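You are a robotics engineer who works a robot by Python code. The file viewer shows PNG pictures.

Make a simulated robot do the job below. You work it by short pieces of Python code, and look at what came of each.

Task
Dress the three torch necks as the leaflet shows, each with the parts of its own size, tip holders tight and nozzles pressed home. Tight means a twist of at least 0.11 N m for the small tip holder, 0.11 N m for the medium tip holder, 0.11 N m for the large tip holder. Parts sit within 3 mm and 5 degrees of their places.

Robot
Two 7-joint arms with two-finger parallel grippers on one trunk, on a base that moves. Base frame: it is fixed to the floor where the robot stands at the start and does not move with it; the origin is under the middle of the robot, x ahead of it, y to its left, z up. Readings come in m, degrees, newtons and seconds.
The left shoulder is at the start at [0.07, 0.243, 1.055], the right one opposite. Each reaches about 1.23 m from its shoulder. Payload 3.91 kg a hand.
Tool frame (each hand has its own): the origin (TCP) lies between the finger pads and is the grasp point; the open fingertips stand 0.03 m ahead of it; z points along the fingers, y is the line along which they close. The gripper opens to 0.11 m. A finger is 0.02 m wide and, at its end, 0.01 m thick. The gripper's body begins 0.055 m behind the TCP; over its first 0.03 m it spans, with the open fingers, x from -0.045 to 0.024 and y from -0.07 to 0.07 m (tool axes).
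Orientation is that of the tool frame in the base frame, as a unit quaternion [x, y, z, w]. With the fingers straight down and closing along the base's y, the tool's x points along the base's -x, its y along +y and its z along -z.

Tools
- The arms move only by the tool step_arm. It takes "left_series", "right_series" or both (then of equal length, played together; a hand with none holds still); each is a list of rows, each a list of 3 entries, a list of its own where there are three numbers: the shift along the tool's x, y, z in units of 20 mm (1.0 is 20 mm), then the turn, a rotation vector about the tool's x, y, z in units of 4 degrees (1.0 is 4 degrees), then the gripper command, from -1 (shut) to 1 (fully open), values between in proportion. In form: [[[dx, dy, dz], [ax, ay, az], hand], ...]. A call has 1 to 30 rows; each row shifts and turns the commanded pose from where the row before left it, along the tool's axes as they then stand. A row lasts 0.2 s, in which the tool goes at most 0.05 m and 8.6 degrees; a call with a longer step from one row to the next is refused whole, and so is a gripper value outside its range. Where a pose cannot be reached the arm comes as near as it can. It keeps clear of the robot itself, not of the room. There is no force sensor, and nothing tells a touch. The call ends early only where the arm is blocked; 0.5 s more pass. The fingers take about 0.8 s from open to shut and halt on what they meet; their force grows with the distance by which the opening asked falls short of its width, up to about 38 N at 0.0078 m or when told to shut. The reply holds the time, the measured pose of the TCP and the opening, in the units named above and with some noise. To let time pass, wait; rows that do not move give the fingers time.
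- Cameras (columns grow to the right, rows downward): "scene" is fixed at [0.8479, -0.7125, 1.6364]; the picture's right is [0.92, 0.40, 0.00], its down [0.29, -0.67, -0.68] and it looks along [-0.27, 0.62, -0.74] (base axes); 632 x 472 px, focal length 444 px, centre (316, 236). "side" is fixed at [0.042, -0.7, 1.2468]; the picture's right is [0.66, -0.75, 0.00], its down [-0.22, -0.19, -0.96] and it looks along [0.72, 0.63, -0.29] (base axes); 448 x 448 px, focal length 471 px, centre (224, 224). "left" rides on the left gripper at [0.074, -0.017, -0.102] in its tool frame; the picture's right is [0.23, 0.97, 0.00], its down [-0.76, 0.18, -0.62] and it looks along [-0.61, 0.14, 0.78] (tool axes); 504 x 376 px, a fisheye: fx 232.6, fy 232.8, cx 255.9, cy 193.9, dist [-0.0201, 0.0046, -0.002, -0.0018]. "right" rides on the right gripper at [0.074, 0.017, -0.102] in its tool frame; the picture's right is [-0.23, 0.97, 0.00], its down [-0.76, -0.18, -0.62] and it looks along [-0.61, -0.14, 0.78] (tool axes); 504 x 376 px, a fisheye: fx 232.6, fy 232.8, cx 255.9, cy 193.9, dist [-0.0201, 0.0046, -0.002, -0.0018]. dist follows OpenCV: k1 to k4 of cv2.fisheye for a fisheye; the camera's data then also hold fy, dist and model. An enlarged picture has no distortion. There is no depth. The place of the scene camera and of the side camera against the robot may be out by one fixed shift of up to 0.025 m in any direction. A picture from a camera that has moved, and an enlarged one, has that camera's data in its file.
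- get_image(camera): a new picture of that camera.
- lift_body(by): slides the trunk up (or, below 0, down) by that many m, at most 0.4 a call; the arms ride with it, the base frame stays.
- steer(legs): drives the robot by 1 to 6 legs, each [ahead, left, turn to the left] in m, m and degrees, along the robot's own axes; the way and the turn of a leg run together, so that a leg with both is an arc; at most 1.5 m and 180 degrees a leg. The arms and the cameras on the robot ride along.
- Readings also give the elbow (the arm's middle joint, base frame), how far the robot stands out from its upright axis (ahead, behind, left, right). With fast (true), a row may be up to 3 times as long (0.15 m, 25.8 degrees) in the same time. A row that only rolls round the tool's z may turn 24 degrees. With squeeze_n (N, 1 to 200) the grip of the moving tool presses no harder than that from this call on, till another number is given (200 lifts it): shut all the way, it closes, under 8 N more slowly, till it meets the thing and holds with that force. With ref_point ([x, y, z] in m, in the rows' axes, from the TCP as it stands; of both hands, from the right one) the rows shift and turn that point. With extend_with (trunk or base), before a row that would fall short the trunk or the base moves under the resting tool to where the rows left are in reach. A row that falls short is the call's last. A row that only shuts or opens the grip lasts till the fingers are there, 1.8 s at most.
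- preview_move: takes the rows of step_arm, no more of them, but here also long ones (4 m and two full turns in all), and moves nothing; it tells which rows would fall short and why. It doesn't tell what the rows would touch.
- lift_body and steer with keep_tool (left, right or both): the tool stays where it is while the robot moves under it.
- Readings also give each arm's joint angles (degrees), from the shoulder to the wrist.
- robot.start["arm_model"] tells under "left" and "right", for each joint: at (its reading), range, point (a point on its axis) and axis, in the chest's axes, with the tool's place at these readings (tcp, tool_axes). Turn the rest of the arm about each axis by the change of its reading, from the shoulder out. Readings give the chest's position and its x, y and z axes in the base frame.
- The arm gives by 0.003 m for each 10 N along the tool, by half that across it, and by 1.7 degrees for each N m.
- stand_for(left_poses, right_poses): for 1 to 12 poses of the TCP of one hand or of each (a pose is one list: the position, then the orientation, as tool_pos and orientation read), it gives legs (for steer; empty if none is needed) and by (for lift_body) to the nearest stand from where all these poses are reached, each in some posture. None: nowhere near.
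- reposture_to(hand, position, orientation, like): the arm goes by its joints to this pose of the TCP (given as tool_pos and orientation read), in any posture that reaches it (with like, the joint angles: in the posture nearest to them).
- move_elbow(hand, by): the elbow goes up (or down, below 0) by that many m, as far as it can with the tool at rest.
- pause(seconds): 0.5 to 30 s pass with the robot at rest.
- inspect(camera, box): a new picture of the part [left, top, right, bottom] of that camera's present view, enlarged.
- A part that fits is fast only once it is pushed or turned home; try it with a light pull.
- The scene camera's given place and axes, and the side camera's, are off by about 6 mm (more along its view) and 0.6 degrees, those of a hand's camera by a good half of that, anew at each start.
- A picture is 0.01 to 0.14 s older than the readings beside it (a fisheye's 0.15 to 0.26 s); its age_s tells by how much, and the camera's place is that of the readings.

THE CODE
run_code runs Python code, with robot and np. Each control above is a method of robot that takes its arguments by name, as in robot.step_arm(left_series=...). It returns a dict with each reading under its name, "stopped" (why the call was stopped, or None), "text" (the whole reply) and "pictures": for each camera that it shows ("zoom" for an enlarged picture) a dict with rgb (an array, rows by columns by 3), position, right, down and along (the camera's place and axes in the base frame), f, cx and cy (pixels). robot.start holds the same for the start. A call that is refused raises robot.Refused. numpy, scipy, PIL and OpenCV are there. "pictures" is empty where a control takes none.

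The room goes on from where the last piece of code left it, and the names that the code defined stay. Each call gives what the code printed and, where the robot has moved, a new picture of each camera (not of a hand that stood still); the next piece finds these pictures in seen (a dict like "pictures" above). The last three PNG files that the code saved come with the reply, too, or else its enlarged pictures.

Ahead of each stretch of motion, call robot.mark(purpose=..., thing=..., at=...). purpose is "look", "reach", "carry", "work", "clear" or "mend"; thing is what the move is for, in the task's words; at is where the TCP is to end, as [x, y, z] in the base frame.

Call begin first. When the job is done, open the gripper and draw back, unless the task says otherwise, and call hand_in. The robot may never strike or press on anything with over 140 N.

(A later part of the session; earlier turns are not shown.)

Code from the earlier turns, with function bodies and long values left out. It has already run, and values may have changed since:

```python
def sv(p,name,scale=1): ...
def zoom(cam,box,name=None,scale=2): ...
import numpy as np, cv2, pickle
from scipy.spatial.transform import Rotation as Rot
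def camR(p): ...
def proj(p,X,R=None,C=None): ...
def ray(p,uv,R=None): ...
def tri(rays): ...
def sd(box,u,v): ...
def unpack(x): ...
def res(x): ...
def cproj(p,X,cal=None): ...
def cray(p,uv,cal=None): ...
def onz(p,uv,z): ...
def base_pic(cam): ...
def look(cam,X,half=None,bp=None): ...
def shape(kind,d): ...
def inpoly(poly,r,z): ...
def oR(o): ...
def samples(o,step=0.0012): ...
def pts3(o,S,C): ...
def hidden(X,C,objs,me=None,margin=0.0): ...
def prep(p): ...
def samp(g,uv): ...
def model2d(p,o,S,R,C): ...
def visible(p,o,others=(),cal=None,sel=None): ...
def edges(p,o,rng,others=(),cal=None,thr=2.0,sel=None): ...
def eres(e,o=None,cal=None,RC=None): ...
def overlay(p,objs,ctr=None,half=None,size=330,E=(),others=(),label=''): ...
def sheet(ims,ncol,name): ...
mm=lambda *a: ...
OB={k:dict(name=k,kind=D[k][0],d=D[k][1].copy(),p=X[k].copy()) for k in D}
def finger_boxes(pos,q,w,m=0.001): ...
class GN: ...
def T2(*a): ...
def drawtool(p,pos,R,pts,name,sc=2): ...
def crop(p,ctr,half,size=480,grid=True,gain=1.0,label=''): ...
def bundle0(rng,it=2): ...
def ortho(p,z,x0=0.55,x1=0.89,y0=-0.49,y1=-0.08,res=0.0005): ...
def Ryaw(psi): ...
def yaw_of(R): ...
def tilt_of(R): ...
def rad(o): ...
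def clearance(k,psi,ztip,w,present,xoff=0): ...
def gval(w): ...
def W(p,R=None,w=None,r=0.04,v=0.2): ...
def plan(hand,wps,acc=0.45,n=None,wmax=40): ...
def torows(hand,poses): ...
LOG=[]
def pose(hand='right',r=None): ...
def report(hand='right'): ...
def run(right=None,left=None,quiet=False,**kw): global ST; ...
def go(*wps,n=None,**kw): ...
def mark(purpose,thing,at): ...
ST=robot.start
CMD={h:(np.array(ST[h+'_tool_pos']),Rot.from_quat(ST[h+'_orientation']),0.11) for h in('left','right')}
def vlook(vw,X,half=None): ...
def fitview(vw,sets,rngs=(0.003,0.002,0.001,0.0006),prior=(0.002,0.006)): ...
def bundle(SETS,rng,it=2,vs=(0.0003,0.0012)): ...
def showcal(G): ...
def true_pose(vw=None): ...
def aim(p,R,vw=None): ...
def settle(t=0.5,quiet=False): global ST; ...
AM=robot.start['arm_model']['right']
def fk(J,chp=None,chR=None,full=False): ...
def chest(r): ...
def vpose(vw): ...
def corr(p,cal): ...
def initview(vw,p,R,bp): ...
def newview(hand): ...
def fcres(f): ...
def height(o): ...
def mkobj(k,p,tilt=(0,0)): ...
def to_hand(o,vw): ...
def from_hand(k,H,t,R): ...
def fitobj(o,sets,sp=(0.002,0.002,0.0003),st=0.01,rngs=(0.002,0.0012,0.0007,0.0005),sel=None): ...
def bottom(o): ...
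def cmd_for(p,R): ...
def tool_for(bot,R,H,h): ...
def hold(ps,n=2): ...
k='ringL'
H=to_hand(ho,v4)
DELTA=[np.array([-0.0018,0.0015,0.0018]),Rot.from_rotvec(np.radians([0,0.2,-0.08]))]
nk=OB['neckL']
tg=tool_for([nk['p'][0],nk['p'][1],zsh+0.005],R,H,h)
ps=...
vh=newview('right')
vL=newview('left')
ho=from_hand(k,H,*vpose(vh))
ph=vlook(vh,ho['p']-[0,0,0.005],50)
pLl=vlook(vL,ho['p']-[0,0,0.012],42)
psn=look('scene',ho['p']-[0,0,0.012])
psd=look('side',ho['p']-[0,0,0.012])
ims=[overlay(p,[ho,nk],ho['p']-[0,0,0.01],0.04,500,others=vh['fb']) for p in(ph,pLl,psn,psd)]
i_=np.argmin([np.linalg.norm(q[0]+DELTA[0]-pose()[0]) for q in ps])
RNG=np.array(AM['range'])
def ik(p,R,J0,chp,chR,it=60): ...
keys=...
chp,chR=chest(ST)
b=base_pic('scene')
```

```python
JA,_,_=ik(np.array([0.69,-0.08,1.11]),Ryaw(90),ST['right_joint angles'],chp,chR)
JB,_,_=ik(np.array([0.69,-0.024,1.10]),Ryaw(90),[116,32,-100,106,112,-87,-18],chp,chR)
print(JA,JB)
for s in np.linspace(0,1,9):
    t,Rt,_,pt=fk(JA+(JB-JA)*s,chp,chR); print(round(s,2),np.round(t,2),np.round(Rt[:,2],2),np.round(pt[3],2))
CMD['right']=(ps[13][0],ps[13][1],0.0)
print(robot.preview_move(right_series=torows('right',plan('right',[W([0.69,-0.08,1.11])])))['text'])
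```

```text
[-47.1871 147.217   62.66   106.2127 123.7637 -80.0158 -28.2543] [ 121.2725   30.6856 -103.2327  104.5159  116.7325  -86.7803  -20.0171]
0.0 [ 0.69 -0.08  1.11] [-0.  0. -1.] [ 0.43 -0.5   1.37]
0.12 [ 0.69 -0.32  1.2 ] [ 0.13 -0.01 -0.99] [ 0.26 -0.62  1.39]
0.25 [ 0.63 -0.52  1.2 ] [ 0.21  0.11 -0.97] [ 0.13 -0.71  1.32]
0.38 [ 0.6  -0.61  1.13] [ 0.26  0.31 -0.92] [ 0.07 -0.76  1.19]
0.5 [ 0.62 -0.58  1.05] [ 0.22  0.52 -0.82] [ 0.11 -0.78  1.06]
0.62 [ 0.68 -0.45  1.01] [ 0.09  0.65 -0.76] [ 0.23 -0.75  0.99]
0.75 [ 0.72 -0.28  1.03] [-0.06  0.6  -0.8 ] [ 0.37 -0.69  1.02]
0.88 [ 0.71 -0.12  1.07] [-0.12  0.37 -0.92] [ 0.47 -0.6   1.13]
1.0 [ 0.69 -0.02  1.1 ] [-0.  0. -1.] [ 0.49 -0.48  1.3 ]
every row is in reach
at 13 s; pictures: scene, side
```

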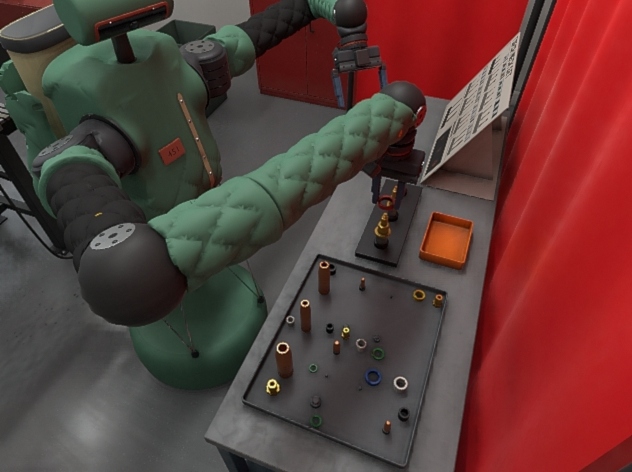

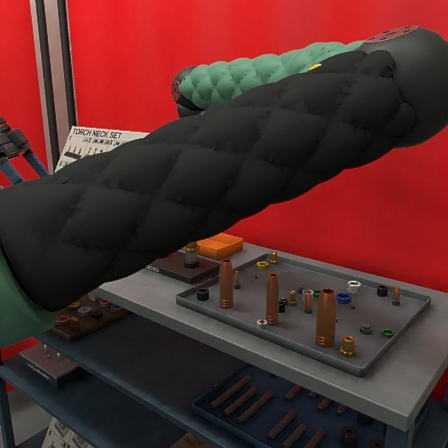

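```python
def ikplain(p,R,J0,it=30):
    J=np.array(J0,float)
    for i in range(it):
        t,Rt,Jac,pt=fk(J,chp,chR); e=np.r_[p-t,Rot.from_matrix(R.as_matrix()@Rt.T).as_rotvec()]
        dq=np.degrees(Jac.T@np.linalg.solve(Jac@Jac.T+1e-5*np.eye(6),e)); J+=dq*min(1,8/max(np.abs(dq).max(),1e-9))
    return J
end=np.array([0.69,-0.024,1.11])
for like in([116,32,-100,106,112,-87,-18],[130,32,-110,106,120,-87,-25]):
  JB=ikplain(end,Ryaw(90),like)
  for st in([0.62,-0.35,1.14],[0.60,-0.42,1.14],[0.58,-0.48,1.14],[0.52,-0.42,1.14],[0.5,-0.35,1.14]):
    J=np.array(ST['right_joint angles']); st=np.array(st)
    for s in np.linspace(0,1,12)[1:]: J=ikplain(pose()[0]*(1-s)+st*s,Ryaw(90),J,6)
    T=np.array([fk(J+(JB-J)*s,chp,chR)[0] for s in np.linspace(0,1,31)])
    d=end-st; tt=np.clip((T-st)@d/(d@d),0,1); dev=np.linalg.norm(T-st-tt[:,None]*d,axis=1)
    print(st,np.round(J),np.round(JB),'dev %.2f'%dev.max(),'minz %.3f'%T[:,2].min(),'max x %.2f'%T[:,0].max())
```

```text
[ 0.62 -0.35  1.14] [ -58.  116.   83.  115.  112. -104.  -38.] [118.  31. -99. 104. 115. -90. -19.] dev 0.25 minz 0.997 max x 0.71
[ 0.6  -0.42  1.14] [ -56.  109.   83.  115.  111. -107.  -44.] [118.  31. -99. 104. 115. -90. -19.] dev 0.19 minz 0.989 max x 0.70
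[ 0.58 -0.48  1.14] [ -55.  103.   83.  114.  109. -110.  -49.] [118.  31. -99. 104. 115. -90. -19.] dev 0.16 minz 0.982 max x 0.70
[ 0.52 -0.42  1.14] [ -54.  103.   85.  124.  114. -110.  -40.] [118.  31. -99. 104. 115. -90. -19.] dev 0.16 minz 1.005 max x 0.69
[ 0.5  -0.35  1.14] [ -54.  107.   86.  128.  118. -106.  -31.] [118.  31. -99. 104. 115. -90. -19.] dev 0.17 minz 1.021 max x 0.69
[ 0.62 -0.35  1.14] [ -58.  116.   83.  115.  112. -104.  -38.] [ 127.   29. -109.  104.  121.  -83.  -23.] dev 0.24 minz 1.000 max x 0.70
[ 0.6  -0.42  1.14] [ -56.  109.   83.  115.  111. -107.  -44.] [ 127.   29. -109.  104.  121.  -83.  -23.] dev 0.18 minz 0.993 max x 0.70
[ 0.58 -0.48  1.14] [ -55.  103.   83.  114.  109. -110.  -49.] [ 127.   29. -109.  104.  121.  -83.  -23.] dev 0.16 minz 0.986 max x 0.70
[ 0.52 -0.42  1.14] [ -54.  103.   85.  124.  114. -110.  -40.] [ 127.   29. -109.  104.  121.  -83.  -23.] dev 0.15 minz 1.009 max x 0.69
[ 0.5  -0.35  1.14] [ -54.  107.   86.  128.  118. -106.  -31.] [ 127.   29. -109.  104.  121.  -83.  -23.] dev 0.16 minz 1.027 max x 0.69
at 13 s; pictures: none, as the robot has not moved
```

```python
for end in(np.array([0.69,-0.024,1.11]),np.array([0.69,-0.024,1.09])):
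 for like in([95,32,-80,106,100,-100,-18],[105,32,-88,106,106,-95,-18]):
  JB=ikplain(end,Ryaw(90),like)
  for st in([0.58,-0.42,1.14],[0.52,-0.38,1.14],[0.5,-0.33,1.14],[0.5,-0.33,1.17]):
    J=np.array(ST['right_joint angles']); st=np.array(st)
    for s in np.linspace(0,1,12)[1:]: J=ikplain(pose()[0]*(1-s)+st*s,Ryaw(90),J,6)
    T=np.array([fk(J+(JB-J)*s,chp,chR)[0] for s in np.linspace(0,1,31)])
    d=end-st; tt=np.clip((T-st)@d/(d@d),0,1); dev=np.linalg.norm(T-st-tt[:,None]*d,axis=1)
    print(end[2],st,np.round(J),np.round(JB),'dev %.2f'%dev.max(),'minz %.3f'%T[:,2].min(),'max x %.2f'%T[:,0].max())
```

```text
1.11 [ 0.58 -0.42  1.14] [ -56.  107.   83.  117.  111. -108.  -43.] [ 101.   31.  -77.  104.  105. -105.  -14.] dev 0.20 minz 0.977 max x 0.71
1.11 [ 0.52 -0.38  1.14] [ -54.  106.   85.  125.  116. -107.  -35.] [ 101.   31.  -77.  104.  105. -105.  -14.] dev 0.19 minz 0.995 max x 0.70
1.11 [ 0.5  -0.33  1.14] [ -54.  109.   86.  129.  119. -105.  -28.] [ 101.   31.  -77.  104.  105. -105.  -14.] dev 0.21 minz 1.007 max x 0.69
1.11 [ 0.5  -0.33  1.17] [ -52.  111.   87.  127.  121. -107.  -28.] [ 101.   31.  -77.  104.  105. -105.  -14.] dev 0.23 minz 1.018 max x 0.69
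1.11 [ 0.58 -0.42  1.14] [ -56.  107.   83.  117.  111. -108.  -43.] [109.  32. -87. 104. 109. -99. -16.] dev 0.19 minz 0.986 max x 0.70
1.11 [ 0.52 -0.38  1.14] [ -54.  106.   85.  125.  116. -107.  -35.] [109.  32. -87. 104. 109. -99. -16.] dev 0.18 minz 1.004 max x 0.69
1.11 [ 0.5  -0.33  1.14] [ -54.  109.   86.  129.  119. -105.  -28.] [109.  32. -87. 104. 109. -99. -16.] dev 0.20 minz 1.016 max x 0.69
1.11 [ 0.5  -0.33  1.17] [ -52.  111.   87.  127.  121. -107.  -28.] [109.  32. -87. 104. 109. -99. -16.] dev 0.22 minz 1.028 max x 0.69
1.09 [ 0.58 -0.42  1.14] [ -56.  107.   83.  117.  111. -108.  -43.] [ 100.   31.  -78.  105.  103. -104.  -13.] dev 0.21 minz 0.969 max x 0.71
1.09 [ 0.52 -0.38  1.14] [ -54.  106.   85.  125.  116. -107.  -35.] [ 100.   31.  -78.  105.  103. -104.  -13.] dev 0.19 minz 0.987 max x 0.69
1.09 [ 0.5  -0.33  1.14] [ -54.  109.   86.  129.  119. -105.  -28.] [ 100.   31.  -78.  105.  103. -104.  -13.] dev 0.21 minz 0.998 max x 0.69
1.09 [ 0.5  -0.33  1.17] [ -52.  111.   87.  127.  121. -107.  -28.] [ 100.   31.  -78.  105.  103. -104.  -13.] dev 0.23 minz 1.009 max x 0.69
1.09 [ 0.58 -0.42  1.14] [ -56.  107.   83.  117.  111. -108.  -43.] [108.  32. -87. 105. 108. -97. -15.] dev 0.19 minz 0.977 max x 0.70
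1.09 [ 0.52 -0.38  1.14] [ -54.  106.   85.  125.  116. -107.  -35.] [108.  32. -87. 105. 108. -97. -15.] dev 0.18 minz 0.996 max x 0.69
1.09 [ 0.5  -0.33  1.14] [ -54.  109.   86.  129.  119. -105.  -28.] [108.  32. -87. 105. 108. -97. -15.] dev 0.20 minz 1.008 max x 0.69
1.09 [ 0.5  -0.33  1.17] [ -52.  111.   87.  127.  121. -107.  -28.] [108.  32. -87. 105. 108. -97. -15.] dev 0.22 minz 1.019 max x 0.69
at 13 s; pictures: none, as the robot has not moved
```

```python
src=open('lib4.py').read().replace("        if ST['stopped']:","        if 'out of reach' in ST['text'] or 'short by' in ST['text']:\n            print(ST['text']); raise RuntimeError('fell short')\n        if ST['stopped']:")
open('lib4.py','w').write(src); LOG_=LOG; exec(src); LOG=LOG_
ps=plan('right',[W([0.66,-0.12,1.11],r=0.05),W([0.52,-0.38,1.15])])
t=robot.preview_move(right_series=torows('right',ps))['text']; print(t); assert 'every row' in t
mark('mend','large (red) ring: change the arm posture',[0.52,-0.38,1.15])
run(right=ps)
end=[0.6907,-0.024,1.075]
mark('carry','large (red) ring',end)
for like in([125,30,-107,104,119,-85,-22],[110,32,-92,105,110,-93,-18],[140,30,-122,104,130,-75,-30]):
    try:
        ST=robot.reposture_to(hand='right',position=end,orientation=[float(x) for x in Ryaw(90).as_quat()],like=like); print(ST['text']); break
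    except robot.Refused as e: print('refused',e)
```

```text
every row is in reach
right t=17.3 pos [ 0.5187 -0.3843  1.1533] err mm [-1.3 -4.3  3.3] rot err [ 0.24  0.12 -0.08] yaw 90.0 w 35.6 J [ -38.5  107.2   69.5  124.9  118.8 -104.9  -36.7] 
refused it found no way there; nothing moved
refused it found no way there; nothing moved
refused it found no way there; nothing moved
at 17 s; pictures: scene, right, side
```

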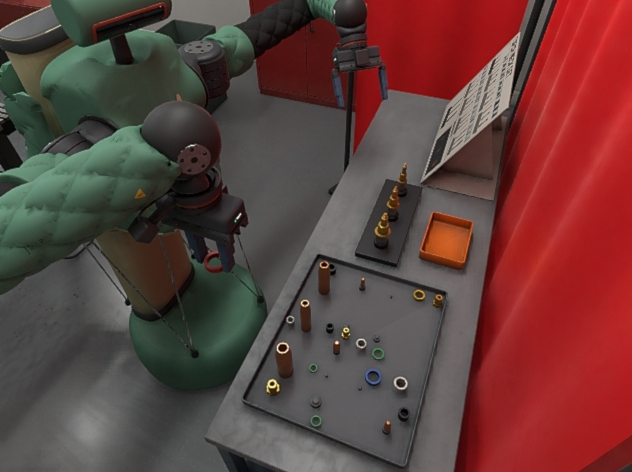

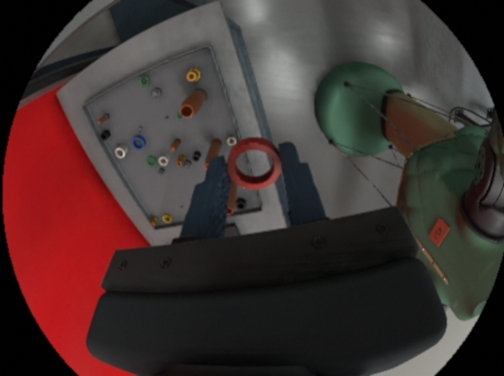

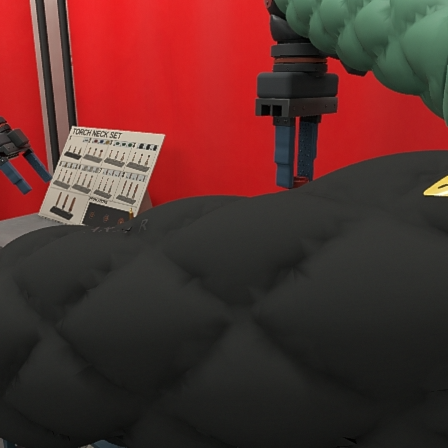

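```python
chp,chR=chest(ST); J=np.array(ST['right_joint angles']); st=fk(J,chp,chR)[0]; res_=[]
for end in([0.69,-0.024,1.06],[0.66,-0.12,1.04],[0.62,-0.2,1.04],[0.6,-0.3,1.04],[0.58,-0.3,1.08],[0.55,-0.25,1.08],[0.55,-0.35,1.10],[0.52,-0.38,1.10],[0.52,-0.38,1.15]):
  end=np.array(end)
  for like in([95,50,-80,115,100,-100,-18],[115,50,-100,115,110,-90,-25],[140,50,-125,115,120,-85,-30]):
    JB=ikplain(end,Ryaw(90),like)
    F=[fk(J+(JB-J)*s,chp,chR) for s in np.linspace(0,1,31)]; T=np.array([f[0] for f in F])
    d=end-st; tt=np.clip((T-st)@d/(d@d),0,1); dev=np.linalg.norm(T-st-tt[:,None]*d,axis=1)
    print(end,np.round(JB),'dev %.2f'%dev.max(),'sink %.3f'%(min(end[2],st[2])-T[:,2].min()),'tilt %.0f'%max(np.degrees(np.arccos(-f[1][2,2]*0.9999)) for f in F))
```

```text
[ 0.69  -0.024  1.06 ] [  99.   31.  -80.  106.  102. -102.  -13.] dev 0.20 sink 0.070 tilt 32
[ 0.69  -0.024  1.06 ] [114.  31. -99. 106. 111. -88. -17.] dev 0.17 sink 0.054 tilt 38
[ 0.69  -0.024  1.06 ] [ 130.   27. -119.  106.  123.  -75.  -25.] dev 0.16 sink 0.043 tilt 45
[ 0.66 -0.12  1.04] [  98.   42.  -79.  114.  102. -102.  -16.] dev 0.17 sink 0.042 tilt 26
[ 0.66 -0.12  1.04] [ 115.   42. -100.  114.  109.  -89.  -20.] dev 0.16 sink 0.031 tilt 31
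[ 0.66 -0.12  1.04] [ 132.   37. -122.  114.  119.  -75.  -27.] dev 0.14 sink 0.024 tilt 39
[ 0.62 -0.2   1.04] [  98.   52.  -78.  121.  104. -103.  -20.] dev 0.15 sink 0.027 tilt 20
[ 0.62 -0.2   1.04] [ 116.   52. -100.  121.  109.  -91.  -23.] dev 0.14 sink 0.022 tilt 25
[ 0.62 -0.2   1.04] [ 136.   47. -125.  121.  117.  -77.  -29.] dev 0.13 sink 0.020 tilt 32
[ 0.6  -0.3   1.04] [  97.   63.  -77.  123.  104. -104.  -28.] dev 0.15 sink 0.016 tilt 14
[ 0.6  -0.3   1.04] [ 118.   64. -101.  123.  108.  -95.  -31.] dev 0.14 sink 0.017 tilt 18
[ 0.6  -0.3   1.04] [ 140.   59. -128.  123.  114.  -83.  -35.] dev 0.13 sink 0.022 tilt 25
[ 0.58 -0.3   1.08] [ 100.   64.  -75.  124.  108. -107.  -27.] dev 0.13 sink 0.027 tilt 15
[ 0.58 -0.3   1.08] [121.  64. -99. 124. 111. -98. -30.] dev 0.13 sink 0.028 tilt 18
[ 0.58 -0.3   1.08] [ 143.   60. -126.  124.  117.  -87.  -35.] dev 0.12 sink 0.034 tilt 24
[ 0.55 -0.25  1.08] [ 101.   60.  -75.  128.  110. -106.  -19.] dev 0.13 sink 0.027 tilt 17
[ 0.55 -0.25  1.08] [121.  61. -98. 128. 114. -96. -23.] dev 0.12 sink 0.025 tilt 20
[ 0.55 -0.25  1.08] [ 143.   56. -125.  128.  119.  -84.  -29.] dev 0.11 sink 0.028 tilt 26
[ 0.55 -0.35  1.1 ] [ 102.   70.  -74.  125.  110. -110.  -31.] dev 0.13 sink 0.025 tilt 12
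[ 0.55 -0.35  1.1 ] [ 123.   70.  -98.  125.  113. -102.  -34.] dev 0.13 sink 0.029 tilt 15
[ 0.55 -0.35  1.1 ] [ 148.   66. -127.  125.  117.  -93.  -38.] dev 0.12 sink 0.037 tilt 20
[ 0.52 -0.38  1.1 ] [ 102.   75.  -73.  127.  111. -110.  -33.] dev 0.12 sink 0.017 tilt 9
[ 0.52 -0.38  1.1 ] [ 124.   75.  -98.  127.  113. -104.  -35.] dev 0.12 sink 0.021 tilt 12
[ 0.52 -0.38  1.1 ] [ 151.   72. -128.  127.  116.  -97.  -39.] dev 0.11 sink 0.029 tilt 16
[ 0.52 -0.38  1.15] [ 105.   72.  -71.  124.  115. -114.  -32.] dev 0.13 sink 0.038 tilt 11
[ 0.52 -0.38  1.15] [ 127.   73.  -96.  124.  117. -108.  -35.] dev 0.13 sink 0.043 tilt 13
[ 0.52 -0.38  1.15] [ 153.   70. -126.  124.  120. -100.  -39.] dev 0.12 sink 0.054 tilt 17
at 17 s; pictures: none, as the robot has not moved
```

```python
done=False
for end,like in(([0.64,-0.16,1.055],[118,47,-102,117,110,-89,-22]),([0.60,-0.22,1.06],[118,55,-100,122,110,-93,-23]),([0.55,-0.33,1.09],[122,68,-98,125,113,-101,-33])):
    mark('mend','large (red) ring: change the arm posture',end)
    try:
        ST=robot.reposture_to(hand='right',position=end,orientation=[float(x) for x in Ryaw(90).as_quat()],like=like); print(end,ST['text']); done=True; break
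    except robot.Refused as e: print('refused',e)
```

```text
refused it found no way there; nothing moved
refused it found no way there; nothing moved
refused it found no way there; nothing moved
at 17 s; pictures: scene, side
```

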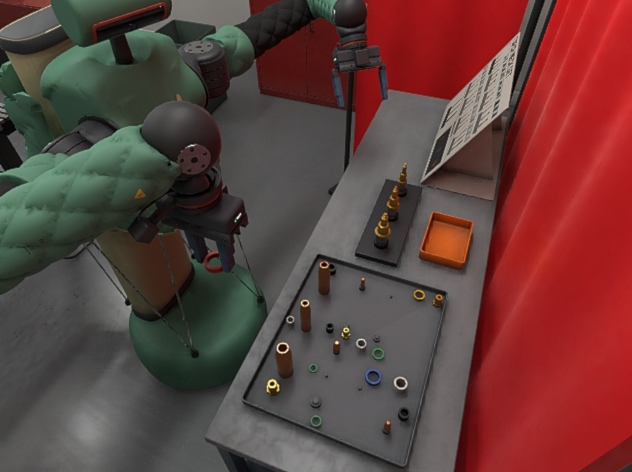

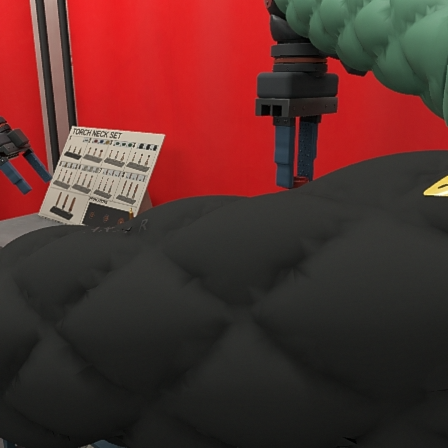

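```python
ps=plan('right',[W([0.684,0.166,1.07])])
print(robot.preview_move(right_series=torows('right',ps))['text'])
ps=plan('right',[W([0.69,-0.024,1.07],r=0.03),W([0.69,-0.024,0.94])])
print(robot.preview_move(right_series=torows('right',ps))['text'])
print([m for m in dir(robot) if not m.startswith('_')])
```

```text
right hand would fall short: row 12, 13, 14, 15, 16, 17, 18 (row 12: joint 1, 2 at its end (1 is at the shoulder); short by 0.04 m and 0.0 degrees; another posture of the arm reaches the last pose; with extend_with the robot looks for a place from which the rows are in reach)
right hand would fall short: row 12, 14, 17 (row 12: joint 1, 2 at its end (1 is at the shoulder); short by 0.014 m and 0.0 degrees; another posture of the arm reaches the last pose; with extend_with the robot looks for a place from which the rows are in reach)
['Refused', 'start']
at 17 s; pictures: scene, side
```

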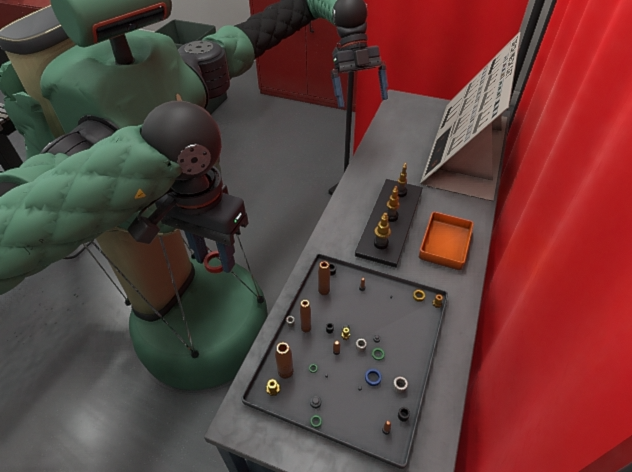

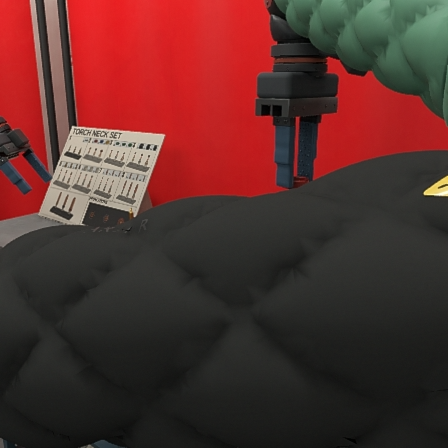

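```python
q90=[float(x) for x in Ryaw(90).as_quat()]
tries=[([0.69,-0.024,1.06],None),([0.60,-0.3,1.07],[98,63,-77,123,104,-104,-28]),([0.52,-0.38,1.10],[102,75,-73,127,111,-108,-33]),([0.52,-0.38,1.12],[124,75,-98,127,113,-104,-35]),([0.50,-0.46,1.10],[100,84,-72,127,110,-110,-40])]
for end,like in tries[1:]:
    mark('mend','large (red) ring: change the arm posture',end)
    try:
        ST=robot.reposture_to(hand='right',position=end,orientation=q90,like=like); print(end,ST['text']); done=True; break
    except robot.Refused as e: print('refused',e)
```

```text
refused it found no way there; nothing moved
refused it found no way there; nothing moved
refused it found no way there; nothing moved
refused it found no way there; nothing moved
at 17 s; pictures: scene, side
```

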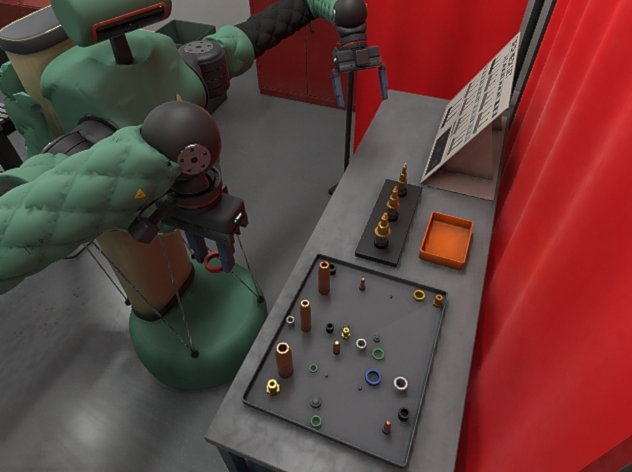

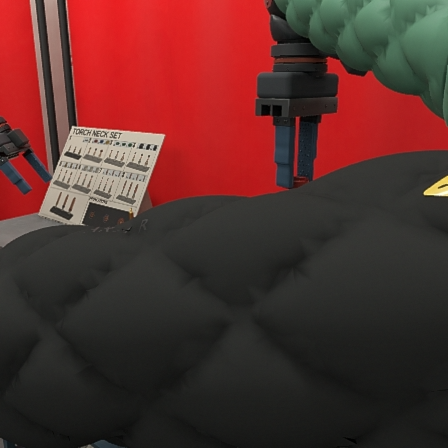

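```python
print(ST['text'])
a=base_pic('left'); b=base_pic('right')
sv(a,'a.png',2.2); sv(b,'b.png',2.2)
zoom('left',[0,120,170,300],'c.png',2)
```

```text
clock: 17.3
left_tool_pos: [0.5194, 0.3018, 1.0495]
left_orientation: [0.402, 0.864, -0.127, 0.276]
left_gripper_width: 0.1099
left_joint angles: [90.3, 83.9, -66.9, 140.1, -77.3, 69.7, -171.0]
left_elbow: [0.1622, 0.7767, 1.0723]
right_tool_pos: [0.5187, -0.3843, 1.1533]
right_orientation: [-0.707, 0.707, 0.001, 0.002]
right_gripper_width: 0.0356
right_joint angles: [-38.5, 107.2, 69.5, 124.9, 118.8, -104.9, -36.7]
right_elbow: [0.2009, -0.7519, 1.1971]
right joints allow a turn about the tool's z of: [210.0, -140.0]
trunk travel left (down, up): [-0.5, 0.44]
robot x, y, heading: [0.0003, 0.0004, -0.0]
stands out: [0.585, 0.27, 0.861, 0.838]
chest position: [0.0065, 0.0007, 1.0536]
chest axes: [[1.0, -0.0001, -0.0054], [0.0001, 1.0, -0.0001], [0.0054, 0.0001, 1.0]]
at 17 s; pictures: a.png, b.png, c.png
```

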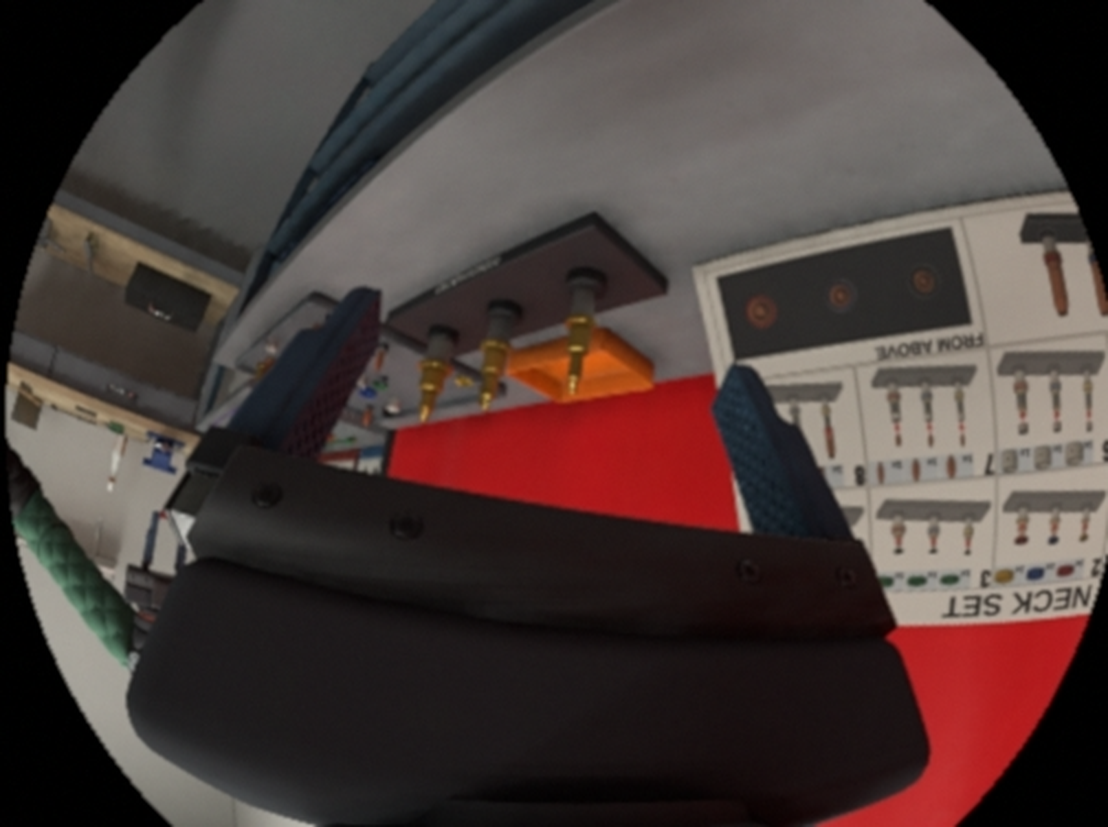

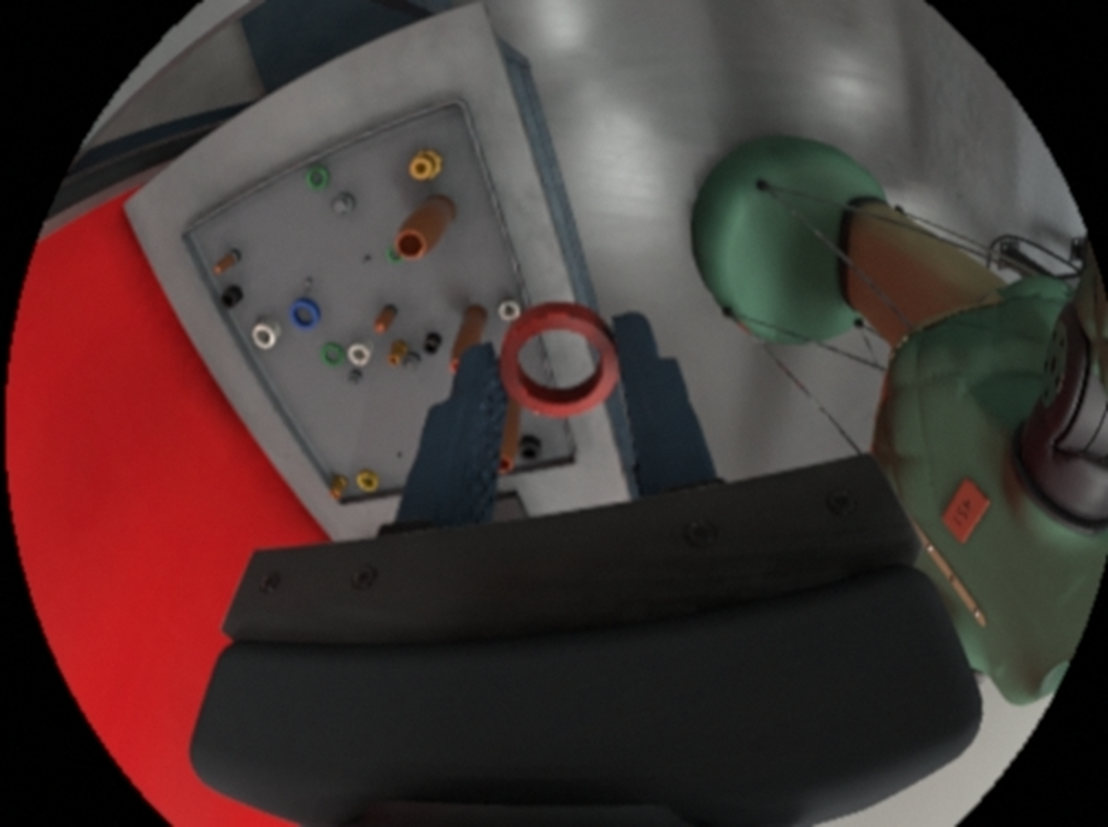

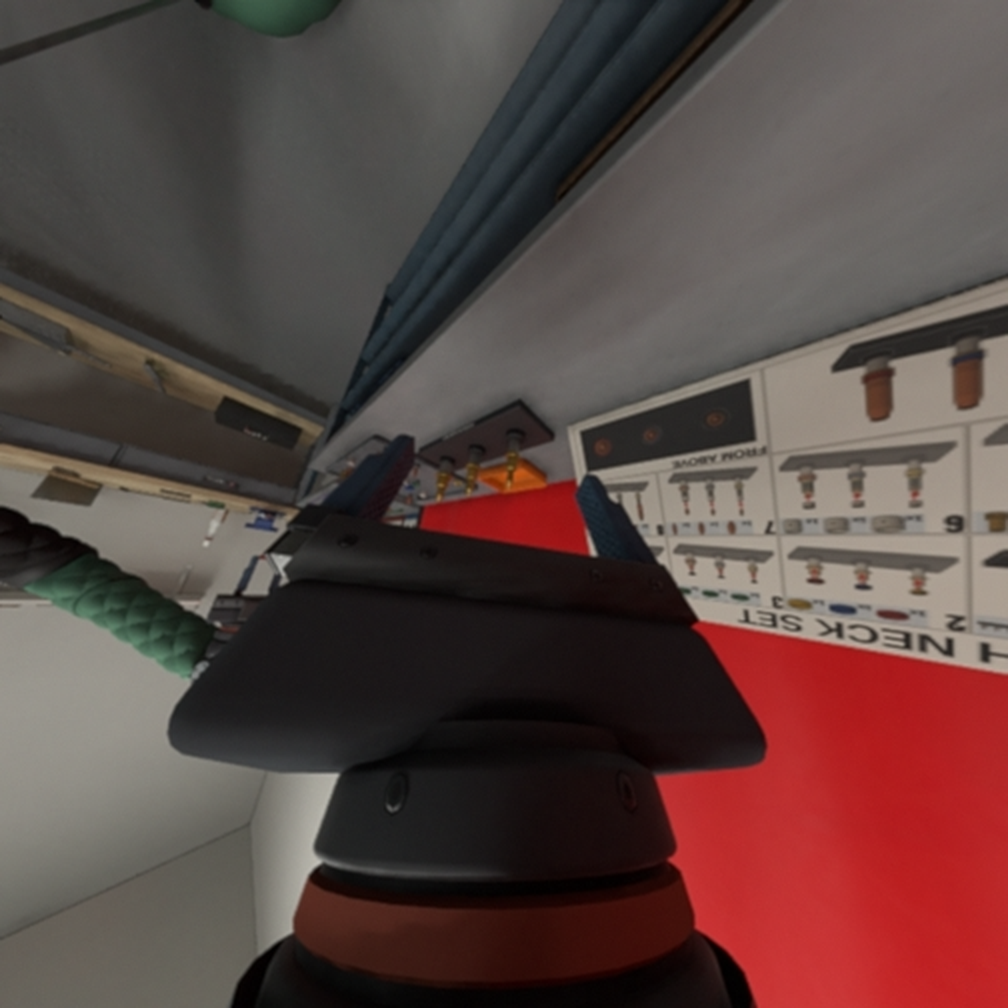

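```python
for end,like in [([0.69,-0.024,1.075],None),([0.69,-0.024,1.12],None),([0.66,0.0,1.075],None)]:
    mark('carry','large (red) ring',end)
    try:
        kw={} if like is None else dict(like=like)
        ST=robot.reposture_to(hand='right',position=end,orientation=q90,**kw); print(end,ST['text']); done=True; break
    except robot.Refused as e: print('refused',e)
```

```text
refused it found no way there; nothing moved
refused it found no way there; nothing moved
refused it found no way there; nothing moved
at 17 s; pictures: scene, side
```

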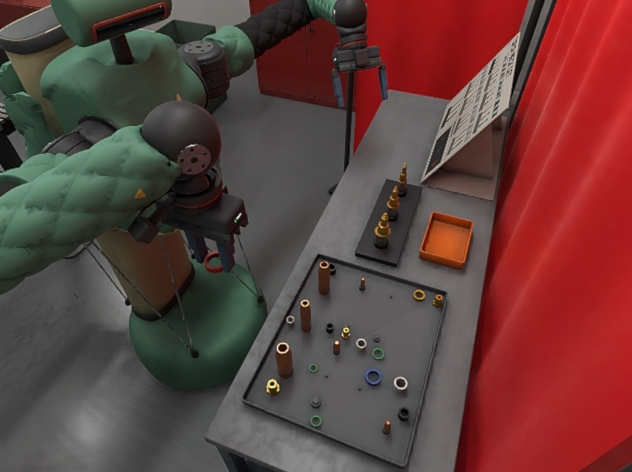

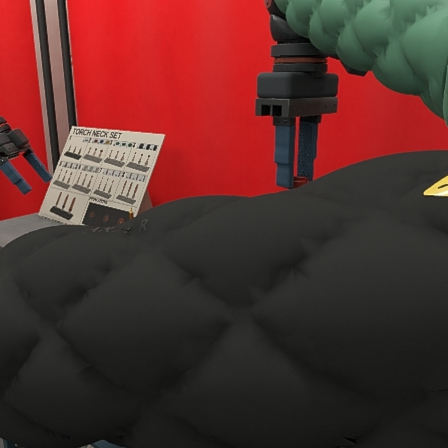

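```python
def chain(J,p0,p1,R=None,n=12):
    for s in np.linspace(0,1,n)[1:]: J=ikplain(np.array(p0)*(1-s)+np.array(p1)*s,R or Ryaw(90),J,6)
    return J
J=np.array(ST['right_joint angles']); off=fk(J,chp,chR)[0]-pose()[0]; print(off)
for e in([0.50,-0.48,1.10],[0.48,-0.50,1.08],[0.46,-0.50,1.06],[0.44,-0.46,1.06],[0.42,-0.44,1.06],[0.47,-0.47,1.04]):
    JA=chain(J,pose()[0]+off,e+off); out=''
    for like in([100,85,-72,127,110,-108,-40],[40,88,-10,127,110,-108,-40]):
        JB=ikplain(e+off,Ryaw(90),like)
        F=[fk(JA+(JB-JA)*s,chp,chR) for s in np.linspace(0,1,31)]; T=np.array([f[0] for f in F])
        out+=f" | {np.round(JB)} dev {np.linalg.norm(T-T[0],axis=1).max():.3f} tilt {max(np.degrees(np.arccos(-f[1][2,2]*0.99999)) for f in F):.0f}"
    print(e,np.round(JA),out)
```

```text
[-0.0083  0.0027  0.0047]
code42:11: RuntimeWarning: invalid value encountered in arccos
  out+=f" | {np.round(JB)} dev {np.linalg.norm(T-T[0],axis=1).max():.3f} tilt {max(np.degrees(np.arccos(-f[1][2,2]*0.99999)) for f in F):.0f}"
[0.5, -0.48, 1.1] [ -39.   95.   67.  126.  111. -110.  -46.]  | [ 101.   85.  -71.  126.  110. -113.  -45.] dev 0.039 tilt nan | [  52.   75.  -15.  126.  106. -126.  -40.] dev 0.061 tilt nan
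[0.48, -0.5, 1.08] [ -39.   91.   67.  128.  109. -111.  -48.]  | [ 100.   89.  -72.  128.  109. -112.  -48.] dev 0.007 tilt nan | [  41.   86.  -10.  128.  108. -116.  -46.] dev 0.014 tilt nan
[0.46, -0.5, 1.06] [ -39.   88.   67.  131.  108. -112.  -48.]  | [  99.   92.  -72.  131.  108. -110.  -48.] dev 0.014 tilt nan | [  37.   99.  -14.  131.  111. -102.  -51.] dev 0.029 tilt nan
[0.44, -0.46, 1.06] [ -39.   89.   68.  135.  111. -110.  -42.]  | [ 100.   91.  -72.  135.  111. -110.  -42.] dev 0.004 tilt nan | [  36.   94.  -10.  135.  112. -106.  -43.] dev 0.010 tilt nan
[0.42, -0.44, 1.06] [ -38.   89.   68.  138.  113. -110.  -38.]  | [ 101.   91.  -71.  138.  113. -110.  -39.] dev 0.003 tilt nan | [  37.   94.   -9.  138.  114. -106.  -40.] dev 0.010 tilt nan
[0.47, -0.47, 1.04] [ -41.   90.   66.  132.  107. -107.  -45.]  | [  98.   90.  -74.  132.  107. -108.  -44.] dev 0.003 tilt nan | [  37.   88.  -12.  132.  107. -109.  -44.] dev 0.006 tilt nan
at 17 s; pictures: none, as the robot has not moved
```

```python
ps=plan('right',[W([0.472,-0.472,1.05])])
t=robot.preview_move(right_series=torows('right',ps))['text']; print(t); assert 'every row' in t
mark('mend','large (red) ring: change the arm posture',[0.472,-0.472,1.05])
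run(right=ps)
J=np.array(ST['right_joint angles']); here=[float(x) for x in pose()[0]]; done=False
JB=J.copy(); JB[2]-=105-JB[0]; JB[0]=105; JB[1]=180-J[1]
for end,like in [([0.60,-0.25,1.06],[112,58,-92,122,108,-96,-25]),([0.52,-0.40,1.06],[105,77,-80,128,108,-104,-36]),(here,[float(x) for x in JB])]:
    mark('mend','large (red) ring: change the arm posture',end)
    try:
        ST=robot.reposture_to(hand='right',position=end,orientation=q90,like=like); print(end,ST['text']); done=True; break
    except robot.Refused as e: print('refused',e)
```

```text
every row is in reach
right t=19.0 pos [ 0.4703 -0.4755  1.0515] err mm [-1.7 -3.5  1.5] rot err [ 0.08 -0.04 -0.08] yaw 90.0 w 35.6 J [ -40.4   90.5   65.9  131.7  107.5 -108.1  -45.1] 
refused it found no way there; nothing moved
refused it found no way there; nothing moved
[0.4703, -0.4755, 1.0515] clock: 29.3
left_tool_pos: [0.5194, 0.3014, 1.0497]
left_orientation: [0.402, 0.864, -0.127, 0.276]
left_gripper_width: 0.1099
left_joint angles: [90.0, 84.0, -67.1, 140.2, -77.7, 69.4, -171.1]
left_elbow: [0.158, 0.7761, 1.0708]
right_tool_pos: [0.4691, -0.4762, 1.0508]
right_orientation: [-0.705, 0.71, 0.003, 0.001]
right_gripper_width: 0.0356
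right_joint angles: [-42.9, 90.4, 68.2, 131.6, 107.7, -108.1, -44.9]
right_elbow: [0.1068, -0.7831, 1.0787]
trunk travel left (down, up): [-0.503, 0.437]
robot x, y, heading: [0.0003, 0.0004, -0.0]
stands out: [0.585, 0.27, 0.861, 0.867]
chest position: [0.0054, 0.001, 1.0575]
chest axes: [[1.0, 0.0, -0.0047], [0.0, 1.0, 0.0004], [0.0047, -0.0004, 1.0]]
at 29 s; pictures: scene, right, side
```

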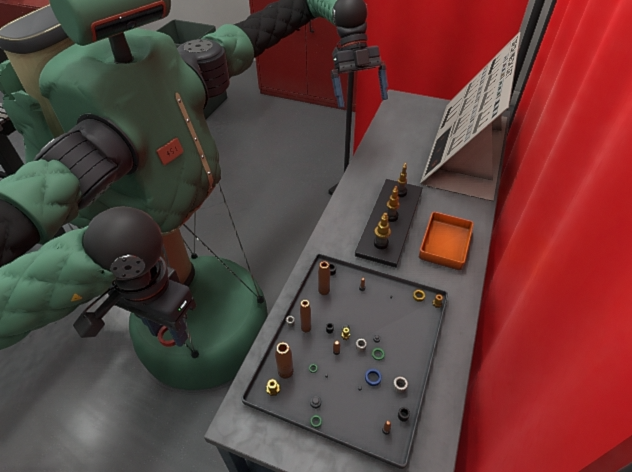

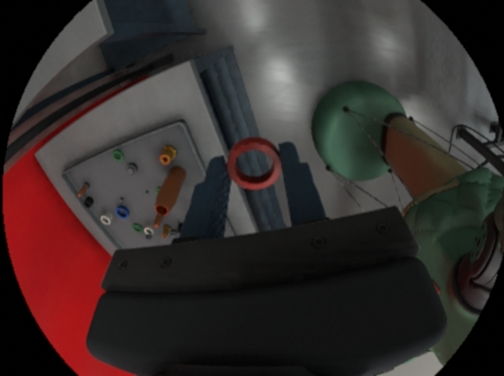

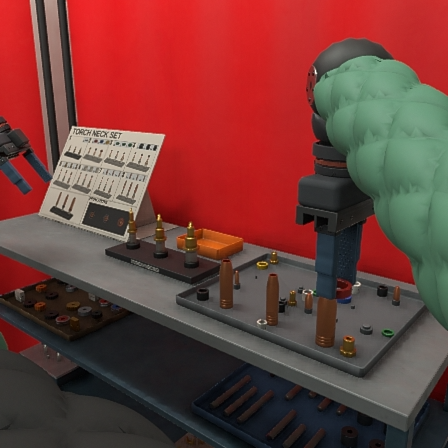

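```python
CMD['right']=(np.array(here),Ryaw(90),0.0)
chp,chR=chest(ST); J0=np.array(ST['right_joint angles']); off=fk(J0,chp,chR)[0]-pose()[0]
goal=[0.684,0.166,1.04]
cands={'direct':[W([0.6,-0.3,1.05]),W(goal)],
'low':[W([0.46,-0.5,0.96],r=0.03),W([0.50,-0.3,1.0],r=0.05),W([0.6,-0.1,1.05]),W(goal)],
'low2':[W([0.44,-0.53,0.95],r=0.03),W([0.47,-0.35,0.95],r=0.05),W([0.55,-0.15,1.03]),W(goal)],
'low3':[W([0.47,-0.47,0.95],r=0.03),W([0.49,-0.25,0.95],r=0.05),W([0.58,-0.08,1.03]),W(goal)]}
for n,w in cands.items():
    ps=plan('right',w); J=J0.copy(); Js=[]
    for q in ps:
        J=chain(J,fk(J,chp,chR)[0],q[0]+off,n=5); Js.append(np.round(J[[0,1,2,5]]))
    print(n,len(ps),[list(map(int,j)) for j in Js[::3]])
    print('   ',robot.preview_move(right_series=torows('right',ps[:30]))['text'])
```

```text
direct 21 [[-43, 92, 68, -107], [-47, 105, 66, -98], [-51, 119, 67, -90], [-54, 132, 69, -84], [-56, 145, 71, -81], [-58, 157, 73, -79], [-60, 167, 74, -79]]
    right hand would fall short: row 14, 15, 16, 17, 18, 19, 20, 21 (row 14: joint 1, 2 at its end (1 is at the shoulder); short by 0.004 m and 0.0 degrees; another posture of the arm reaches the last pose; with extend_with the robot looks for a place from which the rows are in reach)
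low 23 [[-43, 90, 68, -108], [-48, 88, 63, -102], [-49, 104, 63, -93], [-51, 120, 66, -85], [-53, 135, 69, -82], [-55, 148, 71, -79], [-58, 161, 73, -78], [-60, 169, 74, -78]]
    right hand would fall short: row 17, 18, 19, 20, 21, 22, 23 (row 17: joint 1, 2 at its end (1 is at the shoulder); short by 0.037 m and 0.0 degrees; another posture of the arm reaches the last pose; with extend_with the robot looks for a place from which the rows are in reach)
low2 25 [[-43, 90, 68, -108], [-47, 80, 64, -106], [-49, 94, 61, -96], [-51, 111, 62, -87], [-51, 126, 67, -82], [-54, 140, 70, -79], [-57, 153, 72, -77], [-59, 165, 73, -78], [-60, 169, 74, -78]]
    right hand would fall short: row 19, 20, 21, 22, 23, 24, 25 (row 19: joint 1, 2 at its end (1 is at the shoulder); short by 0.039 m and 0.0 degrees; another posture of the arm reaches the last pose; with extend_with the robot looks for a place from which the rows are in reach)
low3 23 [[-43, 90, 68, -108], [-49, 90, 62, -99], [-52, 105, 61, -88], [-54, 122, 65, -81], [-55, 136, 69, -79], [-56, 148, 72, -78], [-59, 161, 74, -78], [-61, 169, 74, -79]]
    right hand would fall short: row 17, 18, 19, 20, 21, 22, 23 (row 17: joint 1, 2 at its end (1 is at the shoulder); short by 0.04 m and 0.0 degrees; another posture of the arm reaches the last pose; with extend_with the robot looks for a place from which the rows are in reach)
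at 29 s; pictures: scene, side
```

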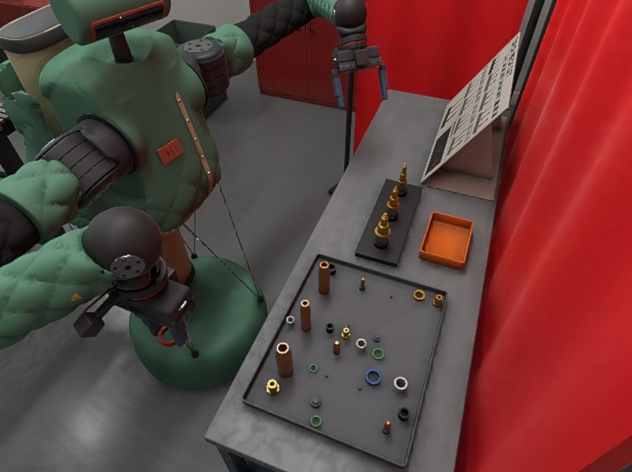

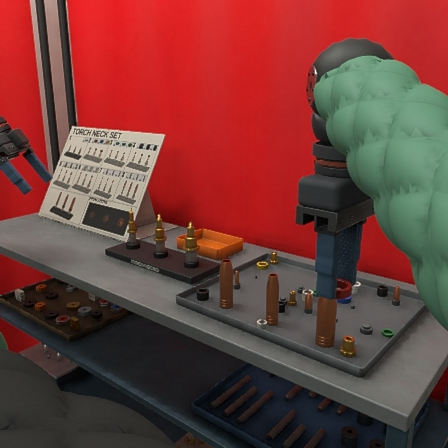

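```python
def elbow_to(J,dz,n=200):
    t0,R0_,_,pt=fk(J,chp,chR); z1=pt[3][2]+dz; J=J.copy()
    for i in range(n):
        t,Rt,Jac,pt=fk(J,chp,chR); 
        Je=np.array([(fk(J+np.eye(7)[j]*0.01,chp,chR)[3][3][2]-pt[3][2])/np.radians(0.01) for j in range(7)])
        e=np.r_[t0-t,Rot.from_matrix(R0_@Rt.T).as_rotvec(),np.clip(z1-pt[3][2],-0.005,0.005)]; A=np.vstack([Jac,Je])
        dq=np.degrees(A.T@np.linalg.solve(A@A.T+1e-5*np.eye(7),e)); Jn=J+dq*min(1,3/max(np.abs(dq).max(),1e-9))
        if (Jn<RNG[:,0]).any() or (Jn>RNG[:,1]).any(): break
        J=Jn
        if abs(z1-pt[3][2])<0.001: break
    return J,pt[3]
for st in([0.46,-0.48,0.95],[0.46,-0.48,0.93],[0.44,-0.50,0.93],[0.47,-0.46,0.92]):
    J=chain(J0,pose()[0]+off,np.array(st)+off); J1_,el=elbow_to(J,-0.2)
    print(st,np.round(J),np.round(fk(J,chp,chR)[3][3],2),'->',np.round(J1_),np.round(el,2))
    J=J1_; pp=np.array(st)
    for q in([0.48,-0.25,0.96],[0.56,-0.12,1.03],[0.69,-0.024,1.04],[0.69,0.166,1.04]):
        J=chain(J,pp+off,np.array(q)+off,n=20); pp=np.array(q); print('    ',q,np.round(J))
```

```text
[0.46, -0.48, 0.95] [ -49.   85.   62.  136.   98. -102.  -47.] [ 0.07 -0.78  1.04] -> [   1.   75.   20.  136.   94. -115.  -46.] [ 0.1  -0.77  0.93]
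     [0.48, -0.25, 0.96] [  52.   50.  -31.  141.   97. -125.   -9.]
     [0.56, -0.12, 1.03] [  67.   31.  -42.  127.   96. -130.    0.]
     [0.69, -0.024, 1.04] [  73.   20.  -49.  107.   83. -128.  -11.]
     [0.69, 0.166, 1.04] [  77.    3.  -55.   95.   78. -124.   -6.]
[0.46, -0.48, 0.93] [ -50.   85.   61.  136.   96. -100.  -48.] [ 0.07 -0.78  1.04] -> [  -1.   73.   20.  136.   92. -115.  -46.] [ 0.1  -0.76  0.92]
     [0.48, -0.25, 0.96] [  52.   50.  -31.  141.   97. -125.   -9.]
     [0.56, -0.12, 1.03] [  67.   31.  -41.  127.   96. -130.    0.]
     [0.69, -0.024, 1.04] [  73.   20.  -49.  107.   83. -128.  -11.]
     [0.69, 0.166, 1.04] [  77.    3.  -55.   95.   78. -124.   -6.]
[0.44, -0.5, 0.93] [ -49.   81.   62.  137.   95. -103.  -50.] [ 0.04 -0.78  1.01] -> [ -13.   73.   33.  137.   92. -115.  -49.] [ 0.07 -0.76  0.91]
     [0.48, -0.25, 0.96] [-29. 127.  35. 141. 112. -66. -23.]
     [0.56, -0.12, 1.03] [-35. 144.  48. 127. 125. -65. -23.]
     [0.69, -0.024, 1.04] [-44. 157.  53. 107. 128. -67. -28.]
     [0.69, 0.166, 1.04] [-48. 175.  59.  95. 133. -67. -22.]
[0.47, -0.46, 0.92] [-51.  88.  60. 137.  96. -97. -45.] [ 0.09 -0.78  1.05] -> [   6.   73.   11.  137.   90. -114.  -44.] [ 0.12 -0.76  0.91]
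     [0.48, -0.25, 0.96] [  51.   48.  -29.  141.   96. -128.   -8.]
     [0.56, -0.12, 1.03] [  66.   30.  -40.  127.   95. -132.    1.]
     [0.69, -0.024, 1.04] [  72.   20.  -47.  107.   82. -129.  -12.]
     [0.69, 0.166, 1.04] [  76.    3.  -54.   95.   77. -125.   -7.]
at 29 s; pictures: none, as the robot has not moved
```

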